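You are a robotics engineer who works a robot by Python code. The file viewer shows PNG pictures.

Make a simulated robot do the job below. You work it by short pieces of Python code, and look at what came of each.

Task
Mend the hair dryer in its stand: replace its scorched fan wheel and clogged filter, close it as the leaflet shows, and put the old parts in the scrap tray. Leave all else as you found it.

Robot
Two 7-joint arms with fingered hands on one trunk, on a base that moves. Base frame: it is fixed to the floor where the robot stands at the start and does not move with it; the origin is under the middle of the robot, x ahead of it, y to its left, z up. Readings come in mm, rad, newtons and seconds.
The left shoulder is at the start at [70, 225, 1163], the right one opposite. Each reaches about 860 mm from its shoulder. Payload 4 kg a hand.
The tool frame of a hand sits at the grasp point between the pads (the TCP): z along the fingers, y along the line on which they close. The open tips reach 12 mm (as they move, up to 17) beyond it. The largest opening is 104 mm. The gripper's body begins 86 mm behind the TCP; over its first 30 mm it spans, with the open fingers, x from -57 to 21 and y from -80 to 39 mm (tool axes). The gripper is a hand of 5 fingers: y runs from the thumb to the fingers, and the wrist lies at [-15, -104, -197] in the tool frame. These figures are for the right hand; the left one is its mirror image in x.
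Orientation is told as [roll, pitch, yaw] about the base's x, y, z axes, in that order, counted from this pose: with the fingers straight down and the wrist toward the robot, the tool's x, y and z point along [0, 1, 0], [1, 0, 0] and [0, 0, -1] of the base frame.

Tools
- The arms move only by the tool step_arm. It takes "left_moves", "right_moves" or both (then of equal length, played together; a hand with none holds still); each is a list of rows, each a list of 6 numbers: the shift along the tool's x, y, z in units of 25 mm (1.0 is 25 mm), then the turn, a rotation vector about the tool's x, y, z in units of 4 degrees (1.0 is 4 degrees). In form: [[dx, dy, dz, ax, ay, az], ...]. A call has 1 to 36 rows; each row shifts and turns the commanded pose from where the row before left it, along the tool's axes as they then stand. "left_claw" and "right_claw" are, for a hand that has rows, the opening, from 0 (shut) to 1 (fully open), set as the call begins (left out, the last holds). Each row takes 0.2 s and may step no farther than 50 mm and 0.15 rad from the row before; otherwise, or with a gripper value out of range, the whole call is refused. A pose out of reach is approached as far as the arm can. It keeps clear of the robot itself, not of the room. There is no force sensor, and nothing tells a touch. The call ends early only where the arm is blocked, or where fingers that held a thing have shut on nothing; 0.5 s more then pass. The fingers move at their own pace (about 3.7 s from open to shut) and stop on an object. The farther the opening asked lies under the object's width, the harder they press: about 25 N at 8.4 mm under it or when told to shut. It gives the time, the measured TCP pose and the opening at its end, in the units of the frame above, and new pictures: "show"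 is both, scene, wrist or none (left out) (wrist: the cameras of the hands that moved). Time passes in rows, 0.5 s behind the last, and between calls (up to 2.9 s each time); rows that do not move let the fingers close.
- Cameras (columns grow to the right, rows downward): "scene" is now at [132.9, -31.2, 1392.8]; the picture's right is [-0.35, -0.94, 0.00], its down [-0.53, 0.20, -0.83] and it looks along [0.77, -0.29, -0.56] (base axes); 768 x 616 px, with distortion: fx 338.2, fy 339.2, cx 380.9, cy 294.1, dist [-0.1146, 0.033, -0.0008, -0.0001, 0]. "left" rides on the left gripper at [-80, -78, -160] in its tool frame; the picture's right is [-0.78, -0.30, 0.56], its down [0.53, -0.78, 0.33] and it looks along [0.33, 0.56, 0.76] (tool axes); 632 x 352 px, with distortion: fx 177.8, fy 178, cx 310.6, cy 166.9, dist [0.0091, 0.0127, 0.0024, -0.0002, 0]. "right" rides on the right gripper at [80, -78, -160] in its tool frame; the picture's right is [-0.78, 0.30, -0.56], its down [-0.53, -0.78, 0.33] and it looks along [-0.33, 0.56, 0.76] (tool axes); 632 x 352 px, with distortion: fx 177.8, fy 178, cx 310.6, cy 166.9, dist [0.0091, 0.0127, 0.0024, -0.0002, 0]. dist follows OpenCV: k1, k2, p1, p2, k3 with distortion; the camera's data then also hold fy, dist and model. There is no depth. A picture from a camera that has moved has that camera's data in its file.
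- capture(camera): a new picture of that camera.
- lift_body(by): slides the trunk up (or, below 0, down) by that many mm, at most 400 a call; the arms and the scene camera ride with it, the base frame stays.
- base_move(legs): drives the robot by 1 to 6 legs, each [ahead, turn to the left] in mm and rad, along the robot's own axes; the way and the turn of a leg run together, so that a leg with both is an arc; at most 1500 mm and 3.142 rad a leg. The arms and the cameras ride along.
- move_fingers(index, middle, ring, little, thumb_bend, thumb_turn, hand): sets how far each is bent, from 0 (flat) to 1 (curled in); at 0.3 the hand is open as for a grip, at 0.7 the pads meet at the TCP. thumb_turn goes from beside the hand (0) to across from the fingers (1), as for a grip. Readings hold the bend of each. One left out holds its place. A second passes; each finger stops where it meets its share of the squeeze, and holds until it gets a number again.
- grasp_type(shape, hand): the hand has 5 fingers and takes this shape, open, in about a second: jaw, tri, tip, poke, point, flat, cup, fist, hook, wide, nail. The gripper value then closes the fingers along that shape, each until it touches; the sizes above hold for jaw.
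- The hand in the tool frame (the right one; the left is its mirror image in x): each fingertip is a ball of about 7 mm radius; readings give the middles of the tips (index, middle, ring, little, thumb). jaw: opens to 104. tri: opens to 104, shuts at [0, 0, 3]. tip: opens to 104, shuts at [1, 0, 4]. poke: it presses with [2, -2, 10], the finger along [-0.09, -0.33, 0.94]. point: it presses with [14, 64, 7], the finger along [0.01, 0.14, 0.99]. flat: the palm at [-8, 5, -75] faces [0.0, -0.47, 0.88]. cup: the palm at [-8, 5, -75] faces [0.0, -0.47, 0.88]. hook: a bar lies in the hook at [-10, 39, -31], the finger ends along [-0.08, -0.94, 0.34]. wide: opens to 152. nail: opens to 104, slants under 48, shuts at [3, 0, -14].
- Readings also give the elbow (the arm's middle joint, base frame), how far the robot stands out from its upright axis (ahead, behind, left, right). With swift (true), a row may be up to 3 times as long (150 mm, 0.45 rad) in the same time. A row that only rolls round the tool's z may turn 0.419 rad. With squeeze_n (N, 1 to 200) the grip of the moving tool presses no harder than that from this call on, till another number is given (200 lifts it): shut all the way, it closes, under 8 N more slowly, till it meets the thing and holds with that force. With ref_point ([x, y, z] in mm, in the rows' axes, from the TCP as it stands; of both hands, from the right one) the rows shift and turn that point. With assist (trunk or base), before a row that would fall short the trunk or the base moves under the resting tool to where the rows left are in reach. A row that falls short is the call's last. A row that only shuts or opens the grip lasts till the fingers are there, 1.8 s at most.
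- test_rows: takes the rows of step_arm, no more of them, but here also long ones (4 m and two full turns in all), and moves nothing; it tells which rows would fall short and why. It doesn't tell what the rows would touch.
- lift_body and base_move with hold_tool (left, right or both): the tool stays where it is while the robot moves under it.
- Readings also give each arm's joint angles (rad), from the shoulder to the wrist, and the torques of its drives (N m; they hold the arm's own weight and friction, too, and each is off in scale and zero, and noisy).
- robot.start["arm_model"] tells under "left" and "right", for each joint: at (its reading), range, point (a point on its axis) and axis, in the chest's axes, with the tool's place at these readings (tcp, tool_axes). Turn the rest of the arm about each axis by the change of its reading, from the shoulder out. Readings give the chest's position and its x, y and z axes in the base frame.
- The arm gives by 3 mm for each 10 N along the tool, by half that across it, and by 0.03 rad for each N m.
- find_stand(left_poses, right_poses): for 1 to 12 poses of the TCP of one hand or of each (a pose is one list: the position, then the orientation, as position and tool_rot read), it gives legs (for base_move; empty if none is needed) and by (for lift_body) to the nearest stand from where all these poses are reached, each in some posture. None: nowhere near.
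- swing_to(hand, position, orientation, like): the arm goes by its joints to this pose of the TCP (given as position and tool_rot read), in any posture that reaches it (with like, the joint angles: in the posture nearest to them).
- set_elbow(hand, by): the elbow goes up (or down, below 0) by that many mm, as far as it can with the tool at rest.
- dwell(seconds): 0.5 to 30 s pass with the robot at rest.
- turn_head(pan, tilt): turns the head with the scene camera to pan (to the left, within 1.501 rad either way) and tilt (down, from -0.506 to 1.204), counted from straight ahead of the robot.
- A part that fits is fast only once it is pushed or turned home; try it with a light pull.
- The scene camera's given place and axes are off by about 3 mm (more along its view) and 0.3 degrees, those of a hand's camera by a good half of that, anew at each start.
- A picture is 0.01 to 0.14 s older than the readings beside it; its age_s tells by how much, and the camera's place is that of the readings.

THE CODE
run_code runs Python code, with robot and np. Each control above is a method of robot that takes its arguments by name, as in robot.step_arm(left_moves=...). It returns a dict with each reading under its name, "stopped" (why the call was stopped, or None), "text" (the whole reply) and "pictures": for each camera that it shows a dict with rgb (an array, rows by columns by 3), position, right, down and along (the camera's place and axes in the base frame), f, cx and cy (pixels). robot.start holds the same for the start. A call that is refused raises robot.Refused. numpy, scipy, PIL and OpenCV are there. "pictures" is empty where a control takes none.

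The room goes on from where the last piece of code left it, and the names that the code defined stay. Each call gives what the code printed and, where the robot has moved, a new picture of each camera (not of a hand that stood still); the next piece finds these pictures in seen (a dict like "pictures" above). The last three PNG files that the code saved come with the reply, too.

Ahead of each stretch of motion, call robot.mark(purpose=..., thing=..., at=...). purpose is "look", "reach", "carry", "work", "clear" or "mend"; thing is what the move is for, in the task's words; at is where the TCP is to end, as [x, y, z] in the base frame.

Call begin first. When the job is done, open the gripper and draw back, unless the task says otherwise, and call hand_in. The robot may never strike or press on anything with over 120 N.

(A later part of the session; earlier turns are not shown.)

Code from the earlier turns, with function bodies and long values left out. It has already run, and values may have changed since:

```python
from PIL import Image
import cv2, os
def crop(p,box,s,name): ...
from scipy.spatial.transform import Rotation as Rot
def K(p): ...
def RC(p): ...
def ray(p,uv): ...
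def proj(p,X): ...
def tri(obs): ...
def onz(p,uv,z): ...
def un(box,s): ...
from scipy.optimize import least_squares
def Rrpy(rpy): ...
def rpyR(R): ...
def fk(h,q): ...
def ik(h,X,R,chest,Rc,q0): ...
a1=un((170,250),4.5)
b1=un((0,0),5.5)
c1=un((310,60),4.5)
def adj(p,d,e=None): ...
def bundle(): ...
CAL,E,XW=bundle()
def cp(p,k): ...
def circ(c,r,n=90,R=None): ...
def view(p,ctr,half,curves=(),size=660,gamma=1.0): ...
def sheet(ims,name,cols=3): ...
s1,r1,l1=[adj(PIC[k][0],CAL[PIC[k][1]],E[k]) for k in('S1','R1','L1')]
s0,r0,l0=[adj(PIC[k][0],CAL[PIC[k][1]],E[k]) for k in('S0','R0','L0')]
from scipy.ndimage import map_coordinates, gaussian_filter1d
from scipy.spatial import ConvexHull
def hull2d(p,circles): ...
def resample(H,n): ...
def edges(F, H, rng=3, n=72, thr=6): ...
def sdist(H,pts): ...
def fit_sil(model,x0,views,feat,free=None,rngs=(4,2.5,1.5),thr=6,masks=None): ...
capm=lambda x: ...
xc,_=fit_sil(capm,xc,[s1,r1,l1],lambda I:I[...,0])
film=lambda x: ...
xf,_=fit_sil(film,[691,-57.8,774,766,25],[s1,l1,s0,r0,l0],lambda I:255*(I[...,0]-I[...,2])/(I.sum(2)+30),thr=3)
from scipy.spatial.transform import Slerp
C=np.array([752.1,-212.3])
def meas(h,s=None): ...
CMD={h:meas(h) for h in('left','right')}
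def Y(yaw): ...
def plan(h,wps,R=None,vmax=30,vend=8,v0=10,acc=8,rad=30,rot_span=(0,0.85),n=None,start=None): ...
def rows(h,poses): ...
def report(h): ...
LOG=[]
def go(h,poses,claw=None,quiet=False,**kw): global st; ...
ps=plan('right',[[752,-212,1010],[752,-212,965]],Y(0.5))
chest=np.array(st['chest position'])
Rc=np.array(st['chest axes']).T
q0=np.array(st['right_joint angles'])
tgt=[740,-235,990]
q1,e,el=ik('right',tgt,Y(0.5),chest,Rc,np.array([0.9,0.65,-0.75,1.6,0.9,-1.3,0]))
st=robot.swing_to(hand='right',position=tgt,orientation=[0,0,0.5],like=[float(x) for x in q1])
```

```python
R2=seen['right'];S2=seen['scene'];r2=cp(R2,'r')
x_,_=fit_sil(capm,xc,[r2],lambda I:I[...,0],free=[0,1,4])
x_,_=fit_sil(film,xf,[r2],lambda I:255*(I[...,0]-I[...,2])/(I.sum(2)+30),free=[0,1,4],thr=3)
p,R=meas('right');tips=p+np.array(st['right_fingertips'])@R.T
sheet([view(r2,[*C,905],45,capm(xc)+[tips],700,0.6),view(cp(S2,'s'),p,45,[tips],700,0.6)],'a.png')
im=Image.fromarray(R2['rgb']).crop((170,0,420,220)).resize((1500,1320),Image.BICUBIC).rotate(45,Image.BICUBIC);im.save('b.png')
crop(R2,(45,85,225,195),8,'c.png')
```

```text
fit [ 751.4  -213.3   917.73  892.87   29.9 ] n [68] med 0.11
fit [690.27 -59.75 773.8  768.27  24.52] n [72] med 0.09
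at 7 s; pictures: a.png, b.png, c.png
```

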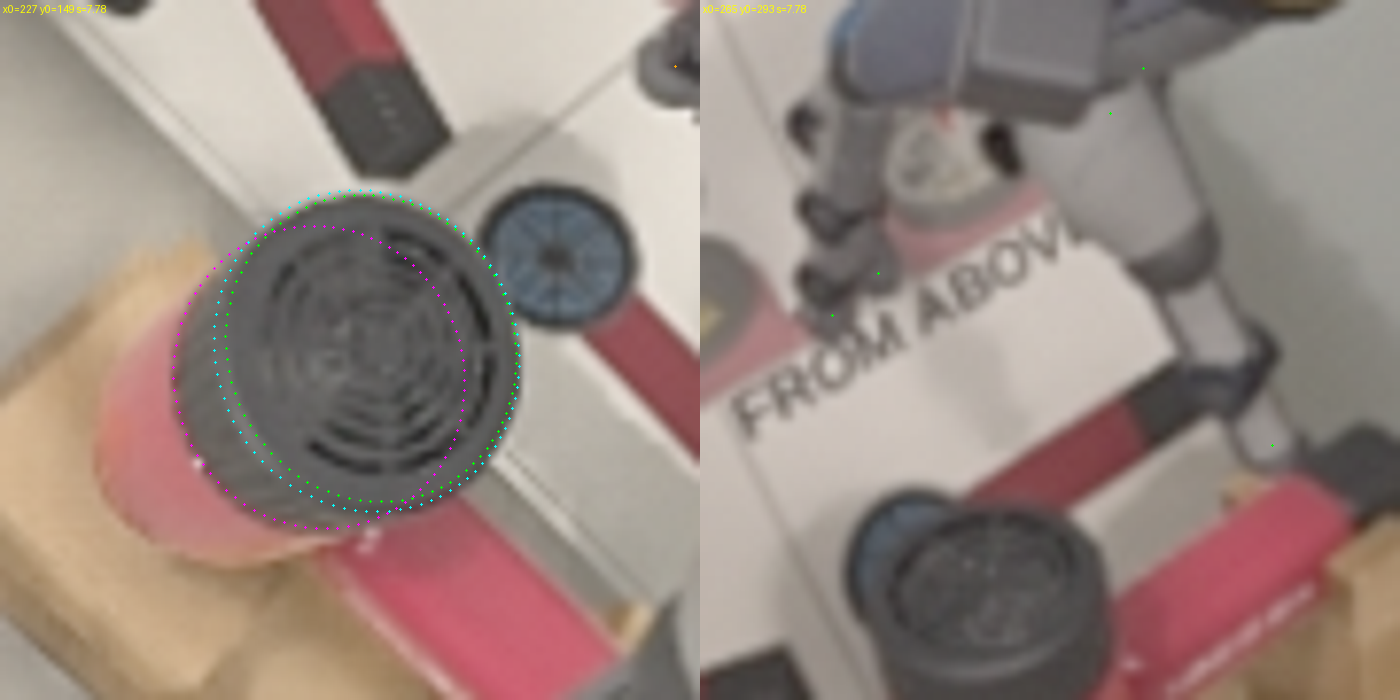

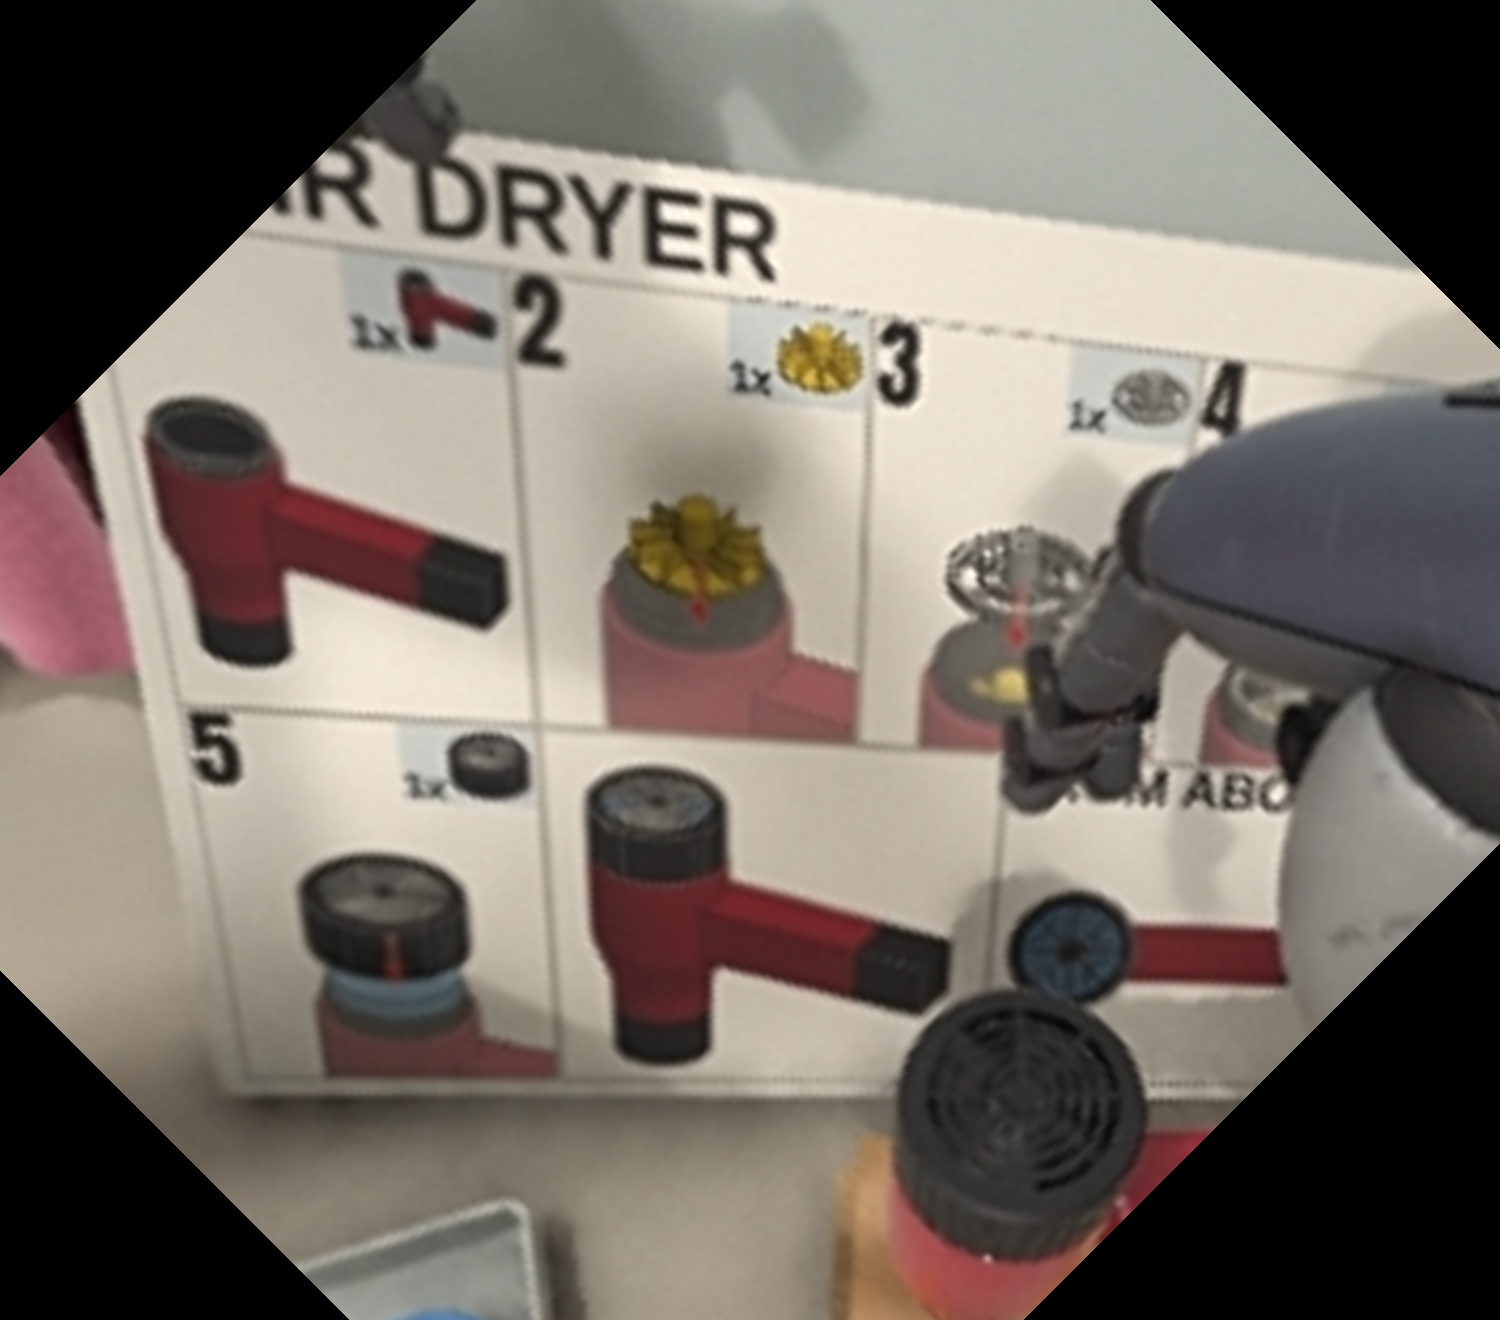

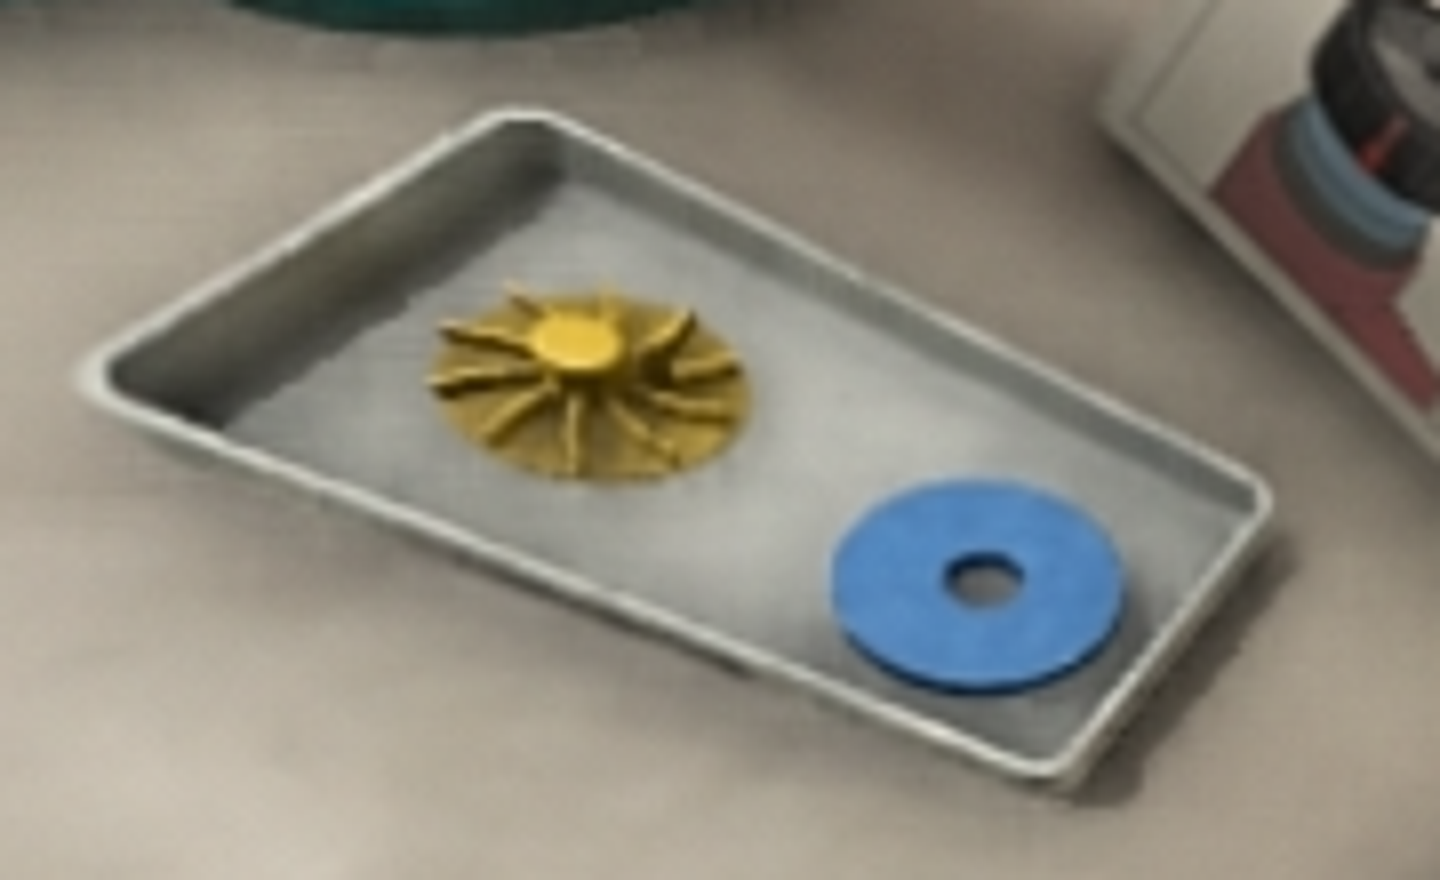

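```python
C=np.array([751.7,-212.8])
go('right',plan('right',[[*C,950],[*C,912]],vmax=18,vend=6,rad=15),claw=0.76)
```

```text
right t 8.7 pos [ 750.5 -214.   912.6] err [-1.2 -1.2  0.6] rot [0.004, 0.003, 0.498] w 78.4 stopped None
  tips [[8.9, 47.0, 4.3], [-9.2, 47.2, 4.2], [-25.0, -6.8, -55.0], [-37.1, -8.3, -61.9], [0.4, -48.2, 2.8]] bend [0.39, 0.4, 0.95, 0.96, 0.41, 0.99]
  q [0.967, 0.374, -0.838, 1.574, 0.895, -1.339, 0.103] tq [15.1, -0.17, 4.9, 3.75, 0.0, 0.86, -0.02] elbow [420.3, -427.0, 998.2]
at 9 s; pictures: scene, right
```

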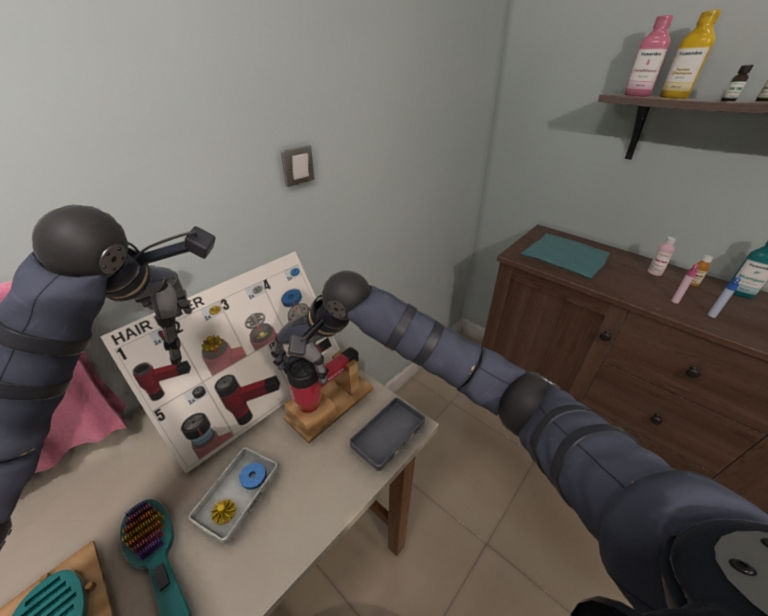

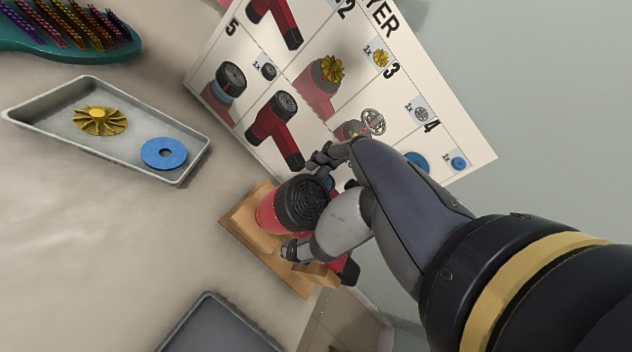

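```python
def tipsW(h,s=None):
    s=st if s is None else s;p,R=meas(h,s);return p+np.array(s[h+'_fingertips'])@R.T
def cap3():
    o={}
    for c_ in('scene','right','left'): o[c_]=robot.capture(camera=c_)['pictures'][c_]
    return o
R3=seen['right'];r3=cp(R3,'r')
x_,_=fit_sil(capm,[*C,*xc[2:]],[r3],lambda I:I[...,0],free=[0,1],rngs=(2.5,1.5))
x_,_=fit_sil(film,xf,[r3],lambda I:255*(I[...,0]-I[...,2])/(I.sum(2)+30),free=[0,1,4],thr=3)
rr=robot.capture(camera='left');print(rr.keys());L3=rr['pictures']['left']
cv=capm([*C,*xc[2:]])+[tipsW('right')]
sheet([view(r3,[*C,905],65,cv,780,0.6),view(cp(L3,'l'),[*C,905],65,cv,780,0.6)],'a.png')
```

```text
fit [ 750.9  -213.07  917.73  892.87   29.68] n [54] med 0.19
fit [690.35 -59.84 773.8  768.27  24.42] n [72] med 0.1
dict_keys(['stopped', 'text', 'taken', 'pictures'])
at 9 s; pictures: a.png
```

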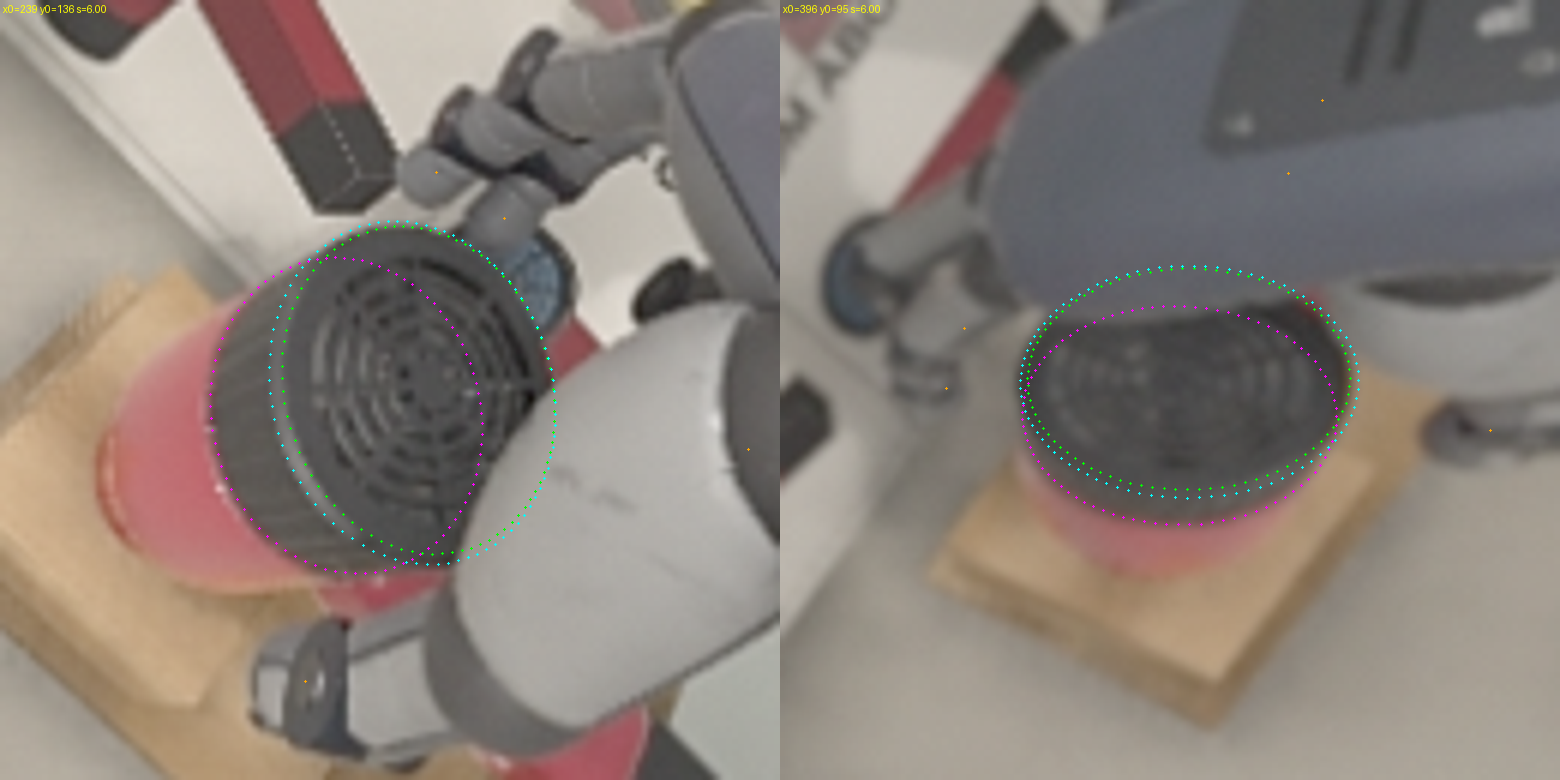

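```python
def rel(h,d): return CMD[h][0]+np.array(d,float)
def hold(h,n): return [CMD[h]]*n
ps=plan('right',[rel('right',[0.8,1.0,-4])])
go('right',ps+[ps[-1]]*5,claw=0.0,squeeze_n=25)
G_cap=(CMD['right'],st)
```

```text
right t 10.4 pos [ 753.4 -212.3  906.9] err [ 0.9 -0.5 -1.1] rot [0.004, 0.003, 0.498] w 53.1 stopped None
  tips [[9.3, 32.0, 4.2], [-8.8, 33.9, 3.7], [-25.1, -6.8, -57.3], [-36.7, -9.0, -63.5], [0.5, -35.4, 2.8]] bend [0.5, 0.5, 0.96, 0.97, 0.5, 1.0]
  q [0.962, 0.37, -0.841, 1.566, 0.888, -1.33, 0.099] tq [15.33, 0.63, 5.08, 3.81, 0.06, 0.85, 0.02] elbow [418.7, -426.7, 996.4]
at 10 s; pictures: scene, right
```

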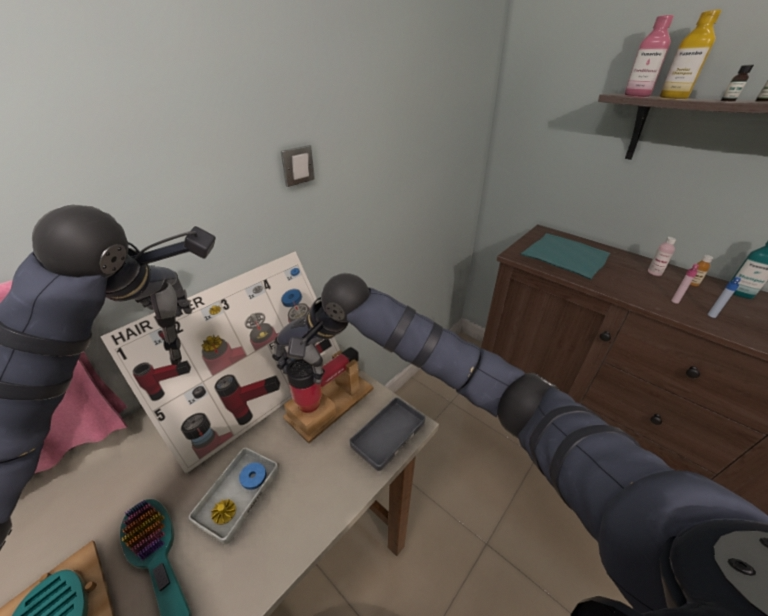

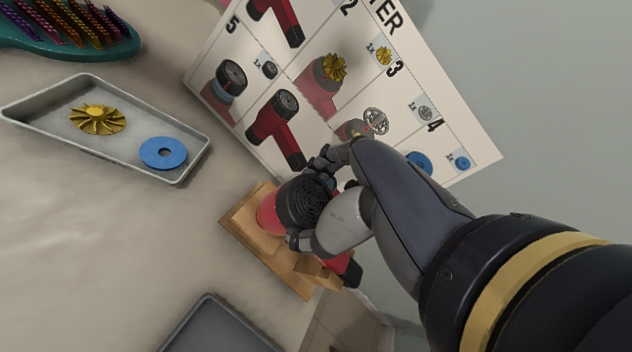

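```python
R4,S4=seen['right'],seen['scene']
def jac(h,q):
    x,R,_=fk(h,q);J=np.zeros((6,7))
    for i in range(7):
        d=np.zeros(7);d[i]=1e-5;x2,R2_,_=fk(h,q+d);J[:3,i]=Rc@(x2-x)/1e-2;J[3:,i]=Rc@Rot.from_matrix(R2_@R.T).as_rotvec()/1e-5
    return J
def force(h,ref,s=None):
    s=st if s is None else s
    J=jac(h,np.array(s[h+'_joint angles']));dt=np.array(s[h+'_joint torques'])-np.array(ref[h+'_joint torques'])
    w=1/np.array([.3,.3,.15,.15,.04,.04,.04])
    return np.linalg.lstsq(J[:3].T*w[:,None],dt*w,rcond=None)[0].round(1)
def fkw(h,s=None):
    s=st if s is None else s
    return (Rc@fk(h,np.array(s[h+'_joint angles']))[0]+chest).round(1)
print(fkw('right'))
robot.mark(purpose='work',thing='hair dryer cap',at=[752,-212,950])
go('right',plan('right',[rel('right',[0,0,9])],vmax=3))
print(fkw('right'),'force by hand',force('right',G_cap[1]))
Q=cap3()
sheet([view(cp(R4,'r'),(295,215),80,[],640,.7),view(cp(Q['right'],'r'),(295,215),80,[],640,.7),view(cp(S4,'s'),(320,385),50,[],640,.7),view(cp(Q['scene'],'s'),(320,385),50,[],640,.7)],'a.png',2)
```

```text
[ 752.1 -212.   908. ]
right t 11.6 pos [ 752.7 -212.5  914.9] err [ 0.2 -0.7 -2.1] rot [0.004, 0.002, 0.496] w 47.1 stopped None
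  tips [[9.1, 31.4, 4.4], [-9.5, 31.8, 4.6], [-24.8, -6.1, -64.0], [-36.2, -6.4, -68.2], [0.5, -35.4, 2.8]] bend [0.51, 0.51, 1.0, 1.0, 0.54, 1.0]
  q [0.974, 0.37, -0.836, 1.573, 0.897, -1.347, 0.105] tq [18.37, -0.77, 6.6, 4.93, 0.1, 1.43, 0.11] elbow [421.9, -423.6, 999.8]
[ 751.1 -211.7  916. ] force by hand [0.3 0.5 4.8]
at 12 s; pictures: scene, right, a.png
```

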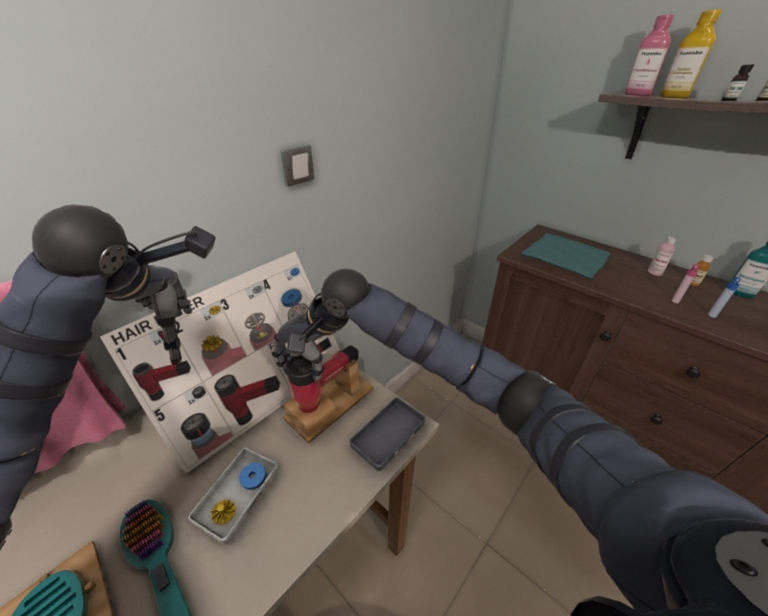

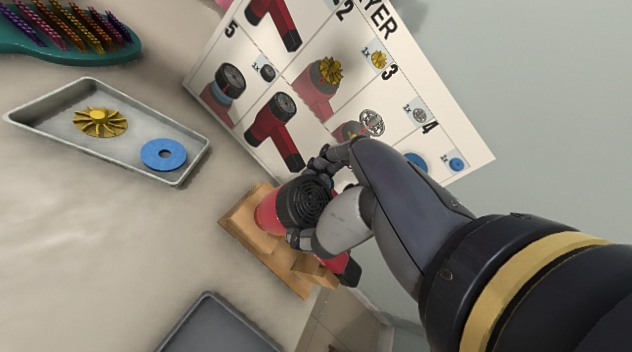

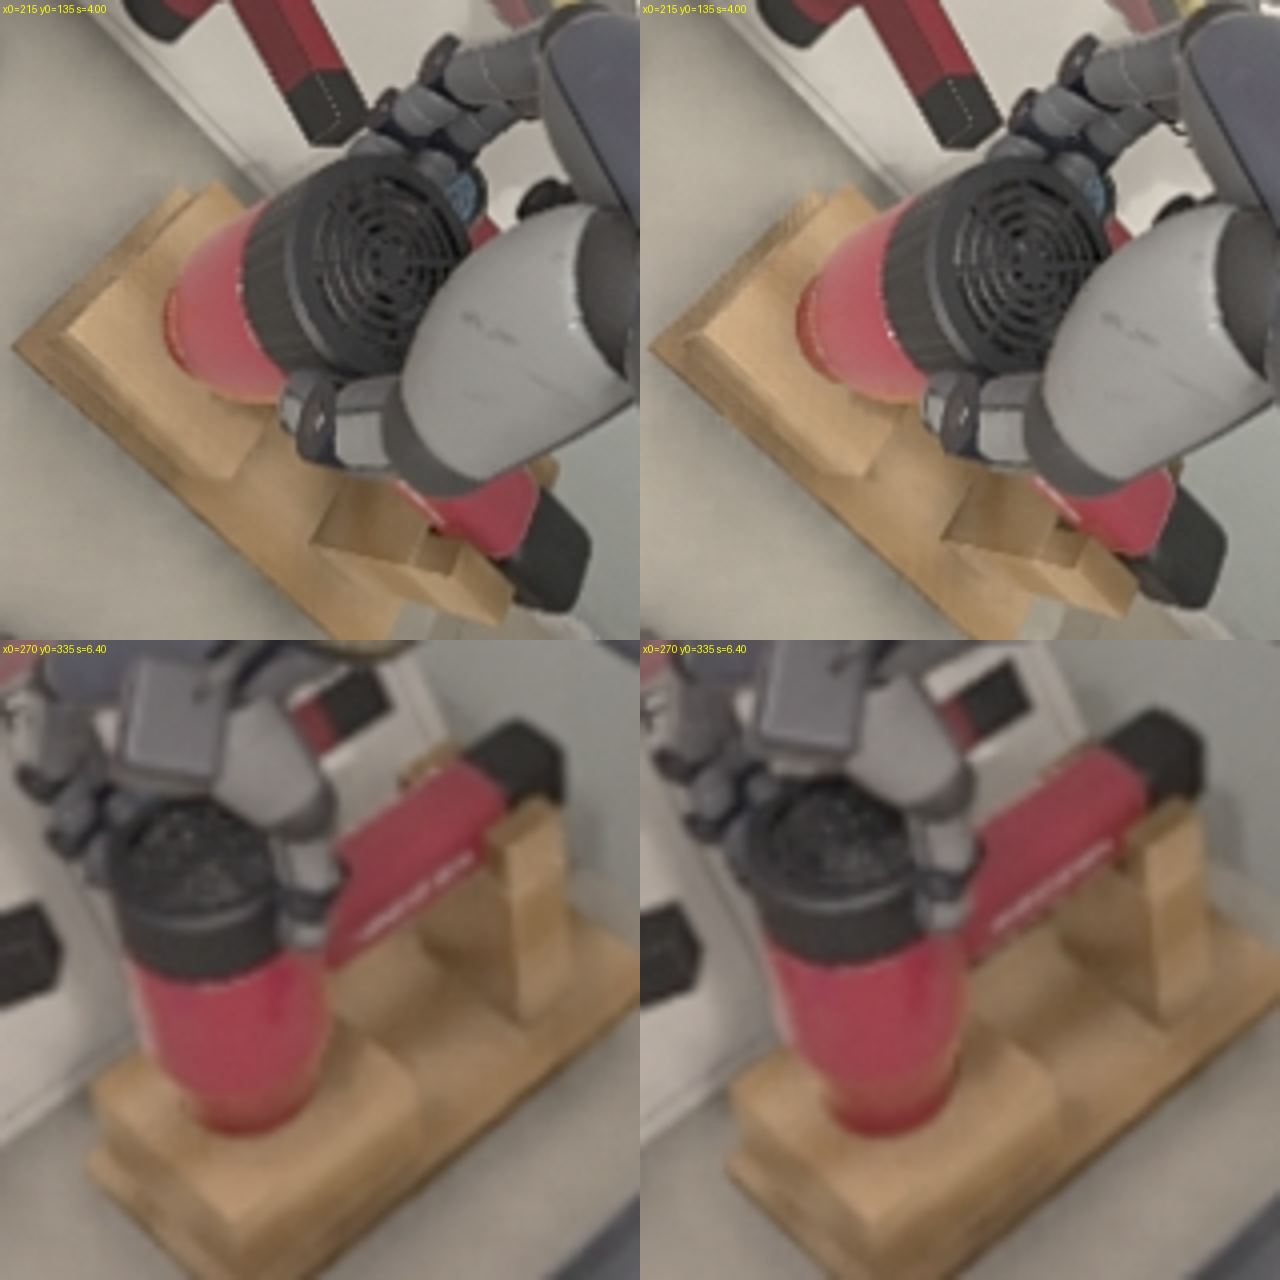

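```python
def rectify(p,O,U,V,w,h,s):
    g=np.mgrid[0:int(h*s),0:int(w*s)];X=O+g[1].reshape(-1,1)/s*U+g[0].reshape(-1,1)/s*V
    c_=(X-p['position'])@RC(p);x=c_[:,0]/c_[:,2];y=c_[:,1]/c_[:,2];k1,k2,p1,p2,_=p['dist'];r2_=x*x+y*y;f=1+k1*r2_+k2*r2_**2
    u=(x*f+2*p1*x*y+p2*(r2_+2*x*x))*p['f']+p['cx'];v=(y*f+p1*(r2_+2*y*y)+2*p2*x*y)*p['fy']+p['cy']
    return Image.fromarray(cv2.remap(p['rgb'],u.reshape(g[0].shape).astype('f4'),v.reshape(g[0].shape).astype('f4'),cv2.INTER_CUBIC))
U=np.array([0.235,-0.972,0]);BL=XW['leaflet BL'];d=XW['leaflet TR']-BL;V=-(d-U*(d@U));H=np.linalg.norm(V);V/=H
print(d@U,H)
rectify(cp(Q['right'],'r'),BL-V*H,U,V,430,310,4).save('a.png')
```

```text
422.53737278617746 294.87690893263914
at 12 s; pictures: a.png
```

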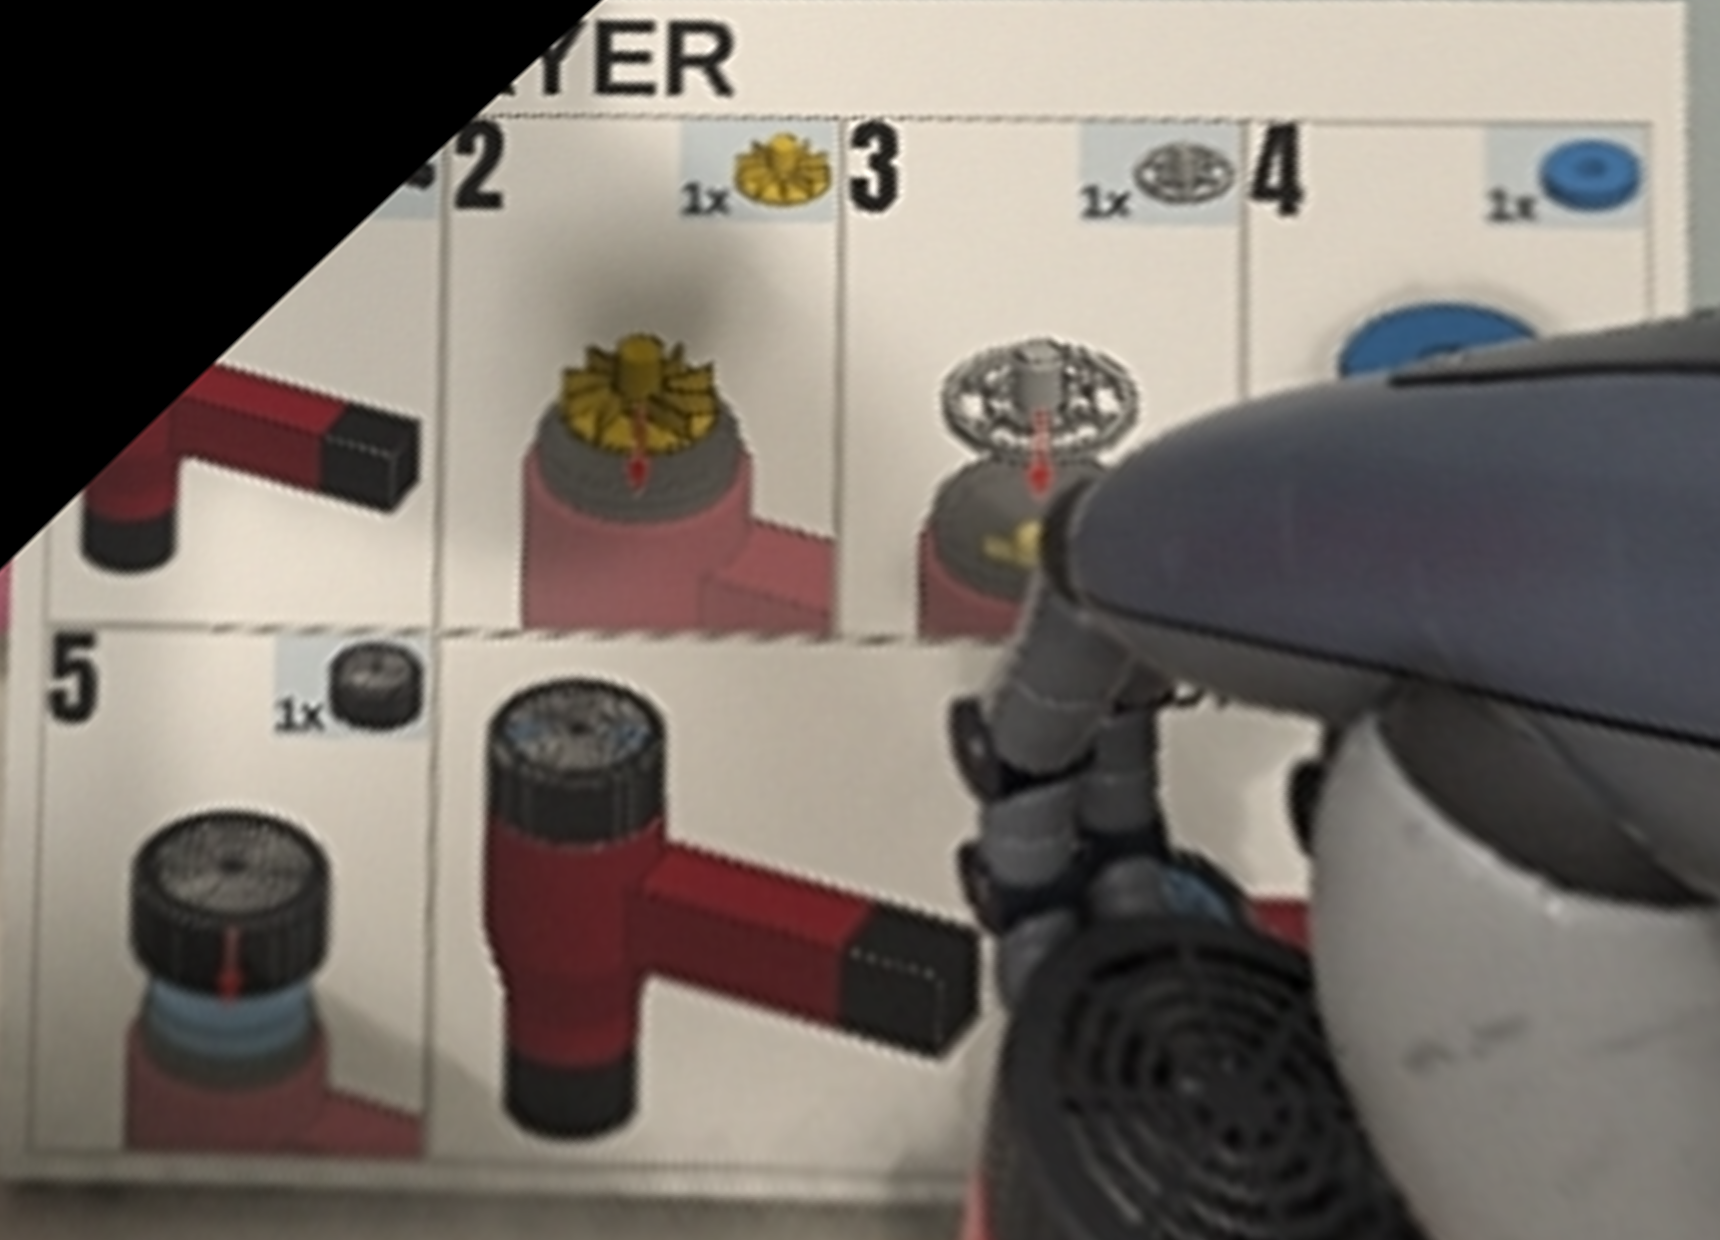

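```python
def side(az,tilt):
    az,tilt=np.radians([az,tilt]);z=np.array([np.cos(az)*np.cos(tilt),np.sin(az)*np.cos(tilt),-np.sin(tilt)]);y=np.array([-np.sin(az),np.cos(az),0]);return np.array([np.cross(y,z),y,z]).T
print('block top',tri([(s1,a1(620,797)),(l1,c1(716,668)),(r1,b1(562,588))]))
for az,tl in[(-75,20),(-85,20),(-95,20),(-85,25)]:
    R=side(az,tl);T=np.array([*C,868])-R[:,2]*3.5
    q,e,el=ik('left',T,R,chest,Rc,np.array(st['left_joint angles']))
    print(az,tl,q.round(2),round(e,1),'elbow',el.round(),'cam',(T+R@[-80,-78,-160]).round(),'wrist',(T+R@[15,-104,-197]).round())
RL=side(-85,20);TL=np.array([*C,868])-RL[:,2]*3.5
ps=plan('left',[[735,-20,980],TL-RL[:,2]*140,TL-RL[:,2]*55],RL,rot_span=(0,0.85),rad=50)
for p,R in ps: print(p.round(),'cam',(p+R@[-80,-78,-160]).round(),'fing',(p+R@[0,70,0]).round(),'gap to leaflet',[round((BL-(p+R@v))@np.cross(U,V),0) for v in np.array([[-20,70,10],[55,70,-20],[0,74,-60]])])
print(robot.test_rows(left_moves=rows('left',ps))['text'])
```

```text
block top (array([ 705.1, -183.8,  808.4]), [2.0, 0.8, 1.6])
-75 20 [ 0.11 -0.24 -0.24  1.72  0.08 -0.61  1.07] 0.0 elbow [333.  85. 847.] cam [ 644. -111.  999.] wrist [601. -53. 922.]
-85 20 [ 0.19 -0.09 -0.28  1.68  0.41 -0.65  0.92] 0.0 elbow [372. 125. 844.] cam [663. -94. 999.] wrist [631. -29. 922.]
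-95 20 [ 0.28 -0.   -0.28  1.6   0.74 -0.72  0.7 ] 0.0 elbow [406. 145. 850.] cam [685. -80. 999.] wrist [665. -11. 922.]
-85 25 [ 0.23 -0.06 -0.32  1.71  0.3  -0.74  1.01] 0.0 elbow [384. 129. 846.] cam [ 664. -106. 1010.] wrist [632. -35. 939.]
[ 781.  -45. 1064.] cam [ 686. -101. 1225.] fing [ 849.  -62. 1064.] gap to leaflet [np.float64(101.0), np.float64(84.0), np.float64(123.0)]
[ 776.  -42. 1055.] cam [ 682.  -92. 1219.] fing [ 844.  -58. 1056.] gap to leaflet [np.float64(101.0), np.float64(82.0), np.float64(121.0)]
[ 769.  -38. 1042.] cam [ 677.  -79. 1209.] fing [ 837.  -54. 1044.] gap to leaflet [np.float64(100.0), np.float64(80.0), np.float64(119.0)]
[ 761.  -34. 1028.] cam [ 671.  -63. 1198.] fing [ 830.  -48. 1030.] gap to leaflet [np.float64(99.0), np.float64(77.0), np.float64(116.0)]
[ 753.  -30. 1013.] cam [ 665.  -44. 1186.] fing [ 822.  -42. 1016.] gap to leaflet [np.float64(99.0), np.float64(74.0), np.float64(112.0)]
[746. -29. 997.] cam [ 660.  -25. 1172.] fing [ 816.  -38. 1001.] gap to leaflet [np.float64(97.0), np.float64(70.0), np.float64(108.0)]
[741. -31. 981.] cam [ 656.   -9. 1155.] fing [811. -38. 985.] gap to leaflet [np.float64(95.0), np.float64(65.0), np.float64(102.0)]
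[738. -37. 966.] cam [ 653.    3. 1137.] fing [808. -42. 969.] gap to leaflet [np.float64(91.0), np.float64(59.0), np.float64(95.0)]
[737. -47. 952.] cam [ 653.   11. 1118.] fing [807. -49. 955.] gap to leaflet [np.float64(87.0), np.float64(53.0), np.float64(87.0)]
[738. -59. 939.] cam [ 654.   15. 1099.] fing [808. -59. 942.] gap to leaflet [np.float64(82.0), np.float64(47.0), np.float64(80.0)]
[739. -72. 928.] cam [ 654.   16. 1080.] fing [809. -70. 930.] gap to leaflet [np.float64(78.0), np.float64(43.0), np.float64(73.0)]
[741. -86. 918.] cam [ 654.   13. 1063.] fing [810. -82. 920.] gap to leaflet [np.float64(75.0), np.float64(39.0), np.float64(68.0)]
[ 742. -101.  910.] cam [ 655.    7. 1048.] fing [812. -96. 911.] gap to leaflet [np.float64(72.0), np.float64(36.0), np.float64(63.0)]
[ 743. -116.  903.] cam [ 655.   -3. 1036.] fing [ 813. -111.  904.] gap to leaflet [np.float64(71.0), np.float64(35.0), np.float64(61.0)]
[ 745. -132.  897.] cam [ 656.  -17. 1027.] fing [ 814. -126.  897.] gap to leaflet [np.float64(70.0), np.float64(34.0), np.float64(59.0)]
[ 746. -145.  893.] cam [ 657.  -29. 1023.] fing [ 816. -139.  893.] gap to leaflet [np.float64(69.0), np.float64(34.0), np.float64(59.0)]
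[ 747. -154.  890.] cam [ 658.  -38. 1019.] fing [ 816. -148.  890.] gap to leaflet [np.float64(69.0), np.float64(33.0), np.float64(58.0)]
[ 747. -158.  888.] cam [ 658.  -42. 1018.] fing [ 817. -152.  888.] gap to leaflet [np.float64(69.0), np.float64(33.0), np.float64(58.0)]
every row is in reach
left fingertips at the last pose, as now bent (base frame): [[806.0, -158.0, 892.0], [806.0, -153.0, 876.0], [807.0, -143.0, 862.0], [802.0, -120.0, 854.0], [689.0, -165.0, 887.0]]
at 12 s; pictures: scene
```

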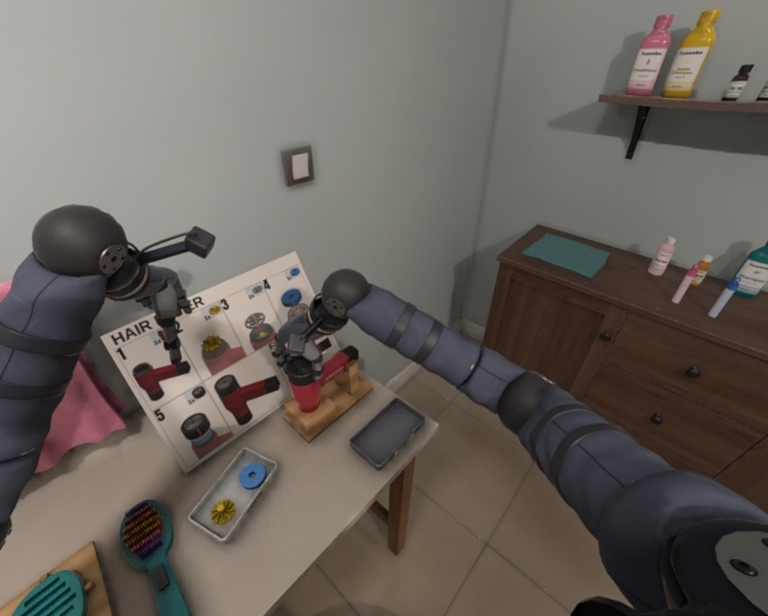

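```python
def go2(pl,pr,lc=None,rc=None,**kw):
    global st
    n=max(len(pl),len(pr));pl=pl+[pl[-1]]*(n-len(pl));pr=pr+[pr[-1]]*(n-len(pr))
    k={'left_moves':rows('left',pl),'right_moves':rows('right',pr)}
    if lc is not None:k['left_claw']=lc
    if rc is not None:k['right_claw']=rc
    st=robot.step_arm(**k,**kw);CMD['left']=pl[-1];CMD['right']=pr[-1]
    for h in('left','right'):
        LOG.append((h,CMD[h],st));report(h)
        if st['stopped']: CMD[h]=meas(h)
robot.mark(purpose='reach',thing='hair dryer barrel, to hold it in its stand',at=[float(x) for x in TL])
robot.grasp_type(shape='tri',hand='left')
ps=plan('left',[[730,-20,980],TL-RL[:,2]*140,TL-RL[:,2]*50],RL,rot_span=(0,0.9),rad=50)
go2(ps,plan('right',[G_cap[0][0]],vmax=3),lc=0.82)
```

```text
left t 16.4 pos [ 748.6 -164.7  885.8] err [ 1.3 -2.  -0.5] rot [-1.216, 0.004, 0.082] w 84.1 stopped None
  tips [[-9.7, 49.4, 3.8], [8.9, 49.2, 3.7], [24.3, -7.3, -54.7], [35.8, -7.9, -61.6], [0.9, -50.0, 2.9]] bend [0.37, 0.38, 0.95, 0.96, 0.38, 0.98]
  q [0.223, 0.206, -0.419, 1.813, 0.421, -0.641, 1.232] tq [10.33, -0.85, 1.45, 7.01, -0.31, 1.32, 0.0] elbow [403.9, 213.9, 855.3]
right t 16.4 pos [ 753.2 -212.5  907. ] err [ 0.7 -0.7 -1. ] rot [0.003, 0.006, 0.498] w 46.5 stopped None
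  tips [[9.1, 31.4, 4.4], [-9.5, 31.8, 4.6], [-25.3, -4.1, -66.3], [-36.7, -4.4, -70.4], [0.5, -35.4, 2.8]] bend [0.51, 0.51, 1.0, 1.0, 0.55, 1.0]
  q [0.962, 0.368, -0.841, 1.564, 0.888, -1.332, 0.098] tq [16.84, -0.21, 6.15, 4.61, 0.03, 1.35, 0.09] elbow [420.9, -425.7, 995.9]
at 16 s; pictures: scene, right, left
```

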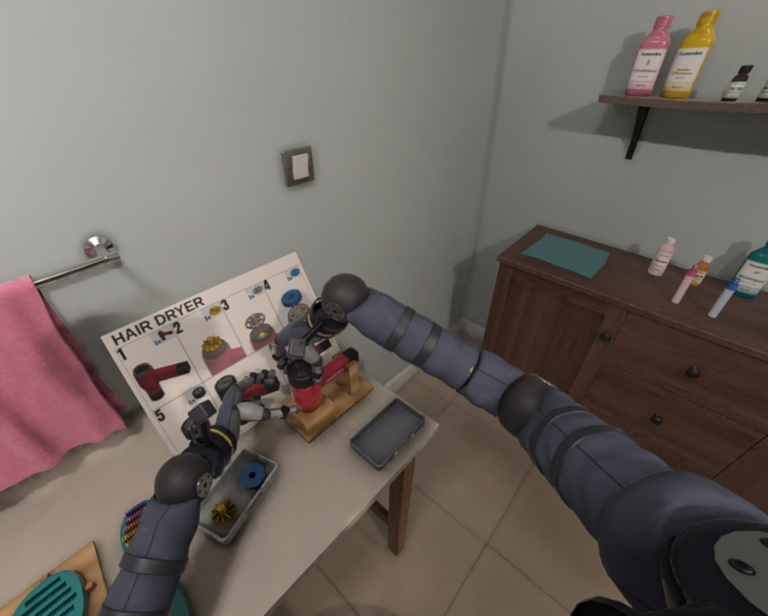

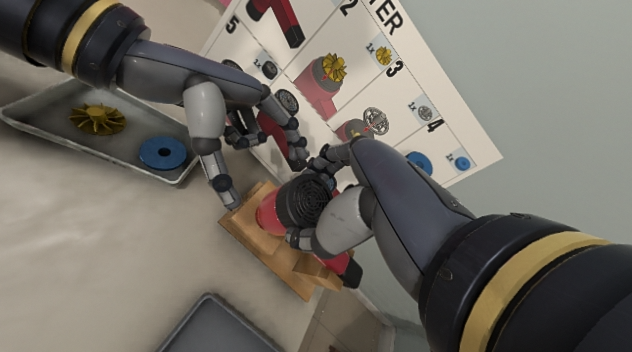

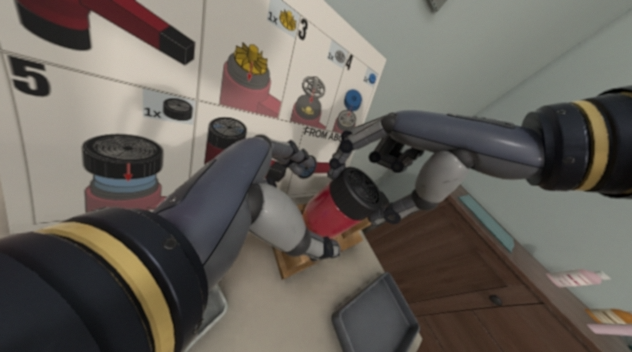

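```python
print(fkw('left'),CMD['left'][0].round(1),fkw('right'),force('right',G_cap[1]),st['chest position'])
L5=seen['left'];l5=cp(L5,'l');r5=cp(seen['right'],'r');s5=cp(seen['scene'],'s')
cm=[*C,*xc[2:]]
cv=capm(cm)+[np.vstack([tipsW('right'),tipsW('left')]),circ([*C,846],30)]
sheet([view(l5,[*C,895],65,cv,650,0.6),view(r5,(270,190),80,cv,650,0.6),view(s5,[*C,885],50,cv,650,0.6)],'a.png')
crop(L5,(60,110,200,220),8,'b.png')
```

```text
[ 747.2 -162.7  885.1] [ 747.3 -162.7  886.3] [ 752.  -211.6  907.5] [0.9 0.5 2.9] [178.9, -23.0, 1164.0]
at 16 s; pictures: a.png, b.png
```

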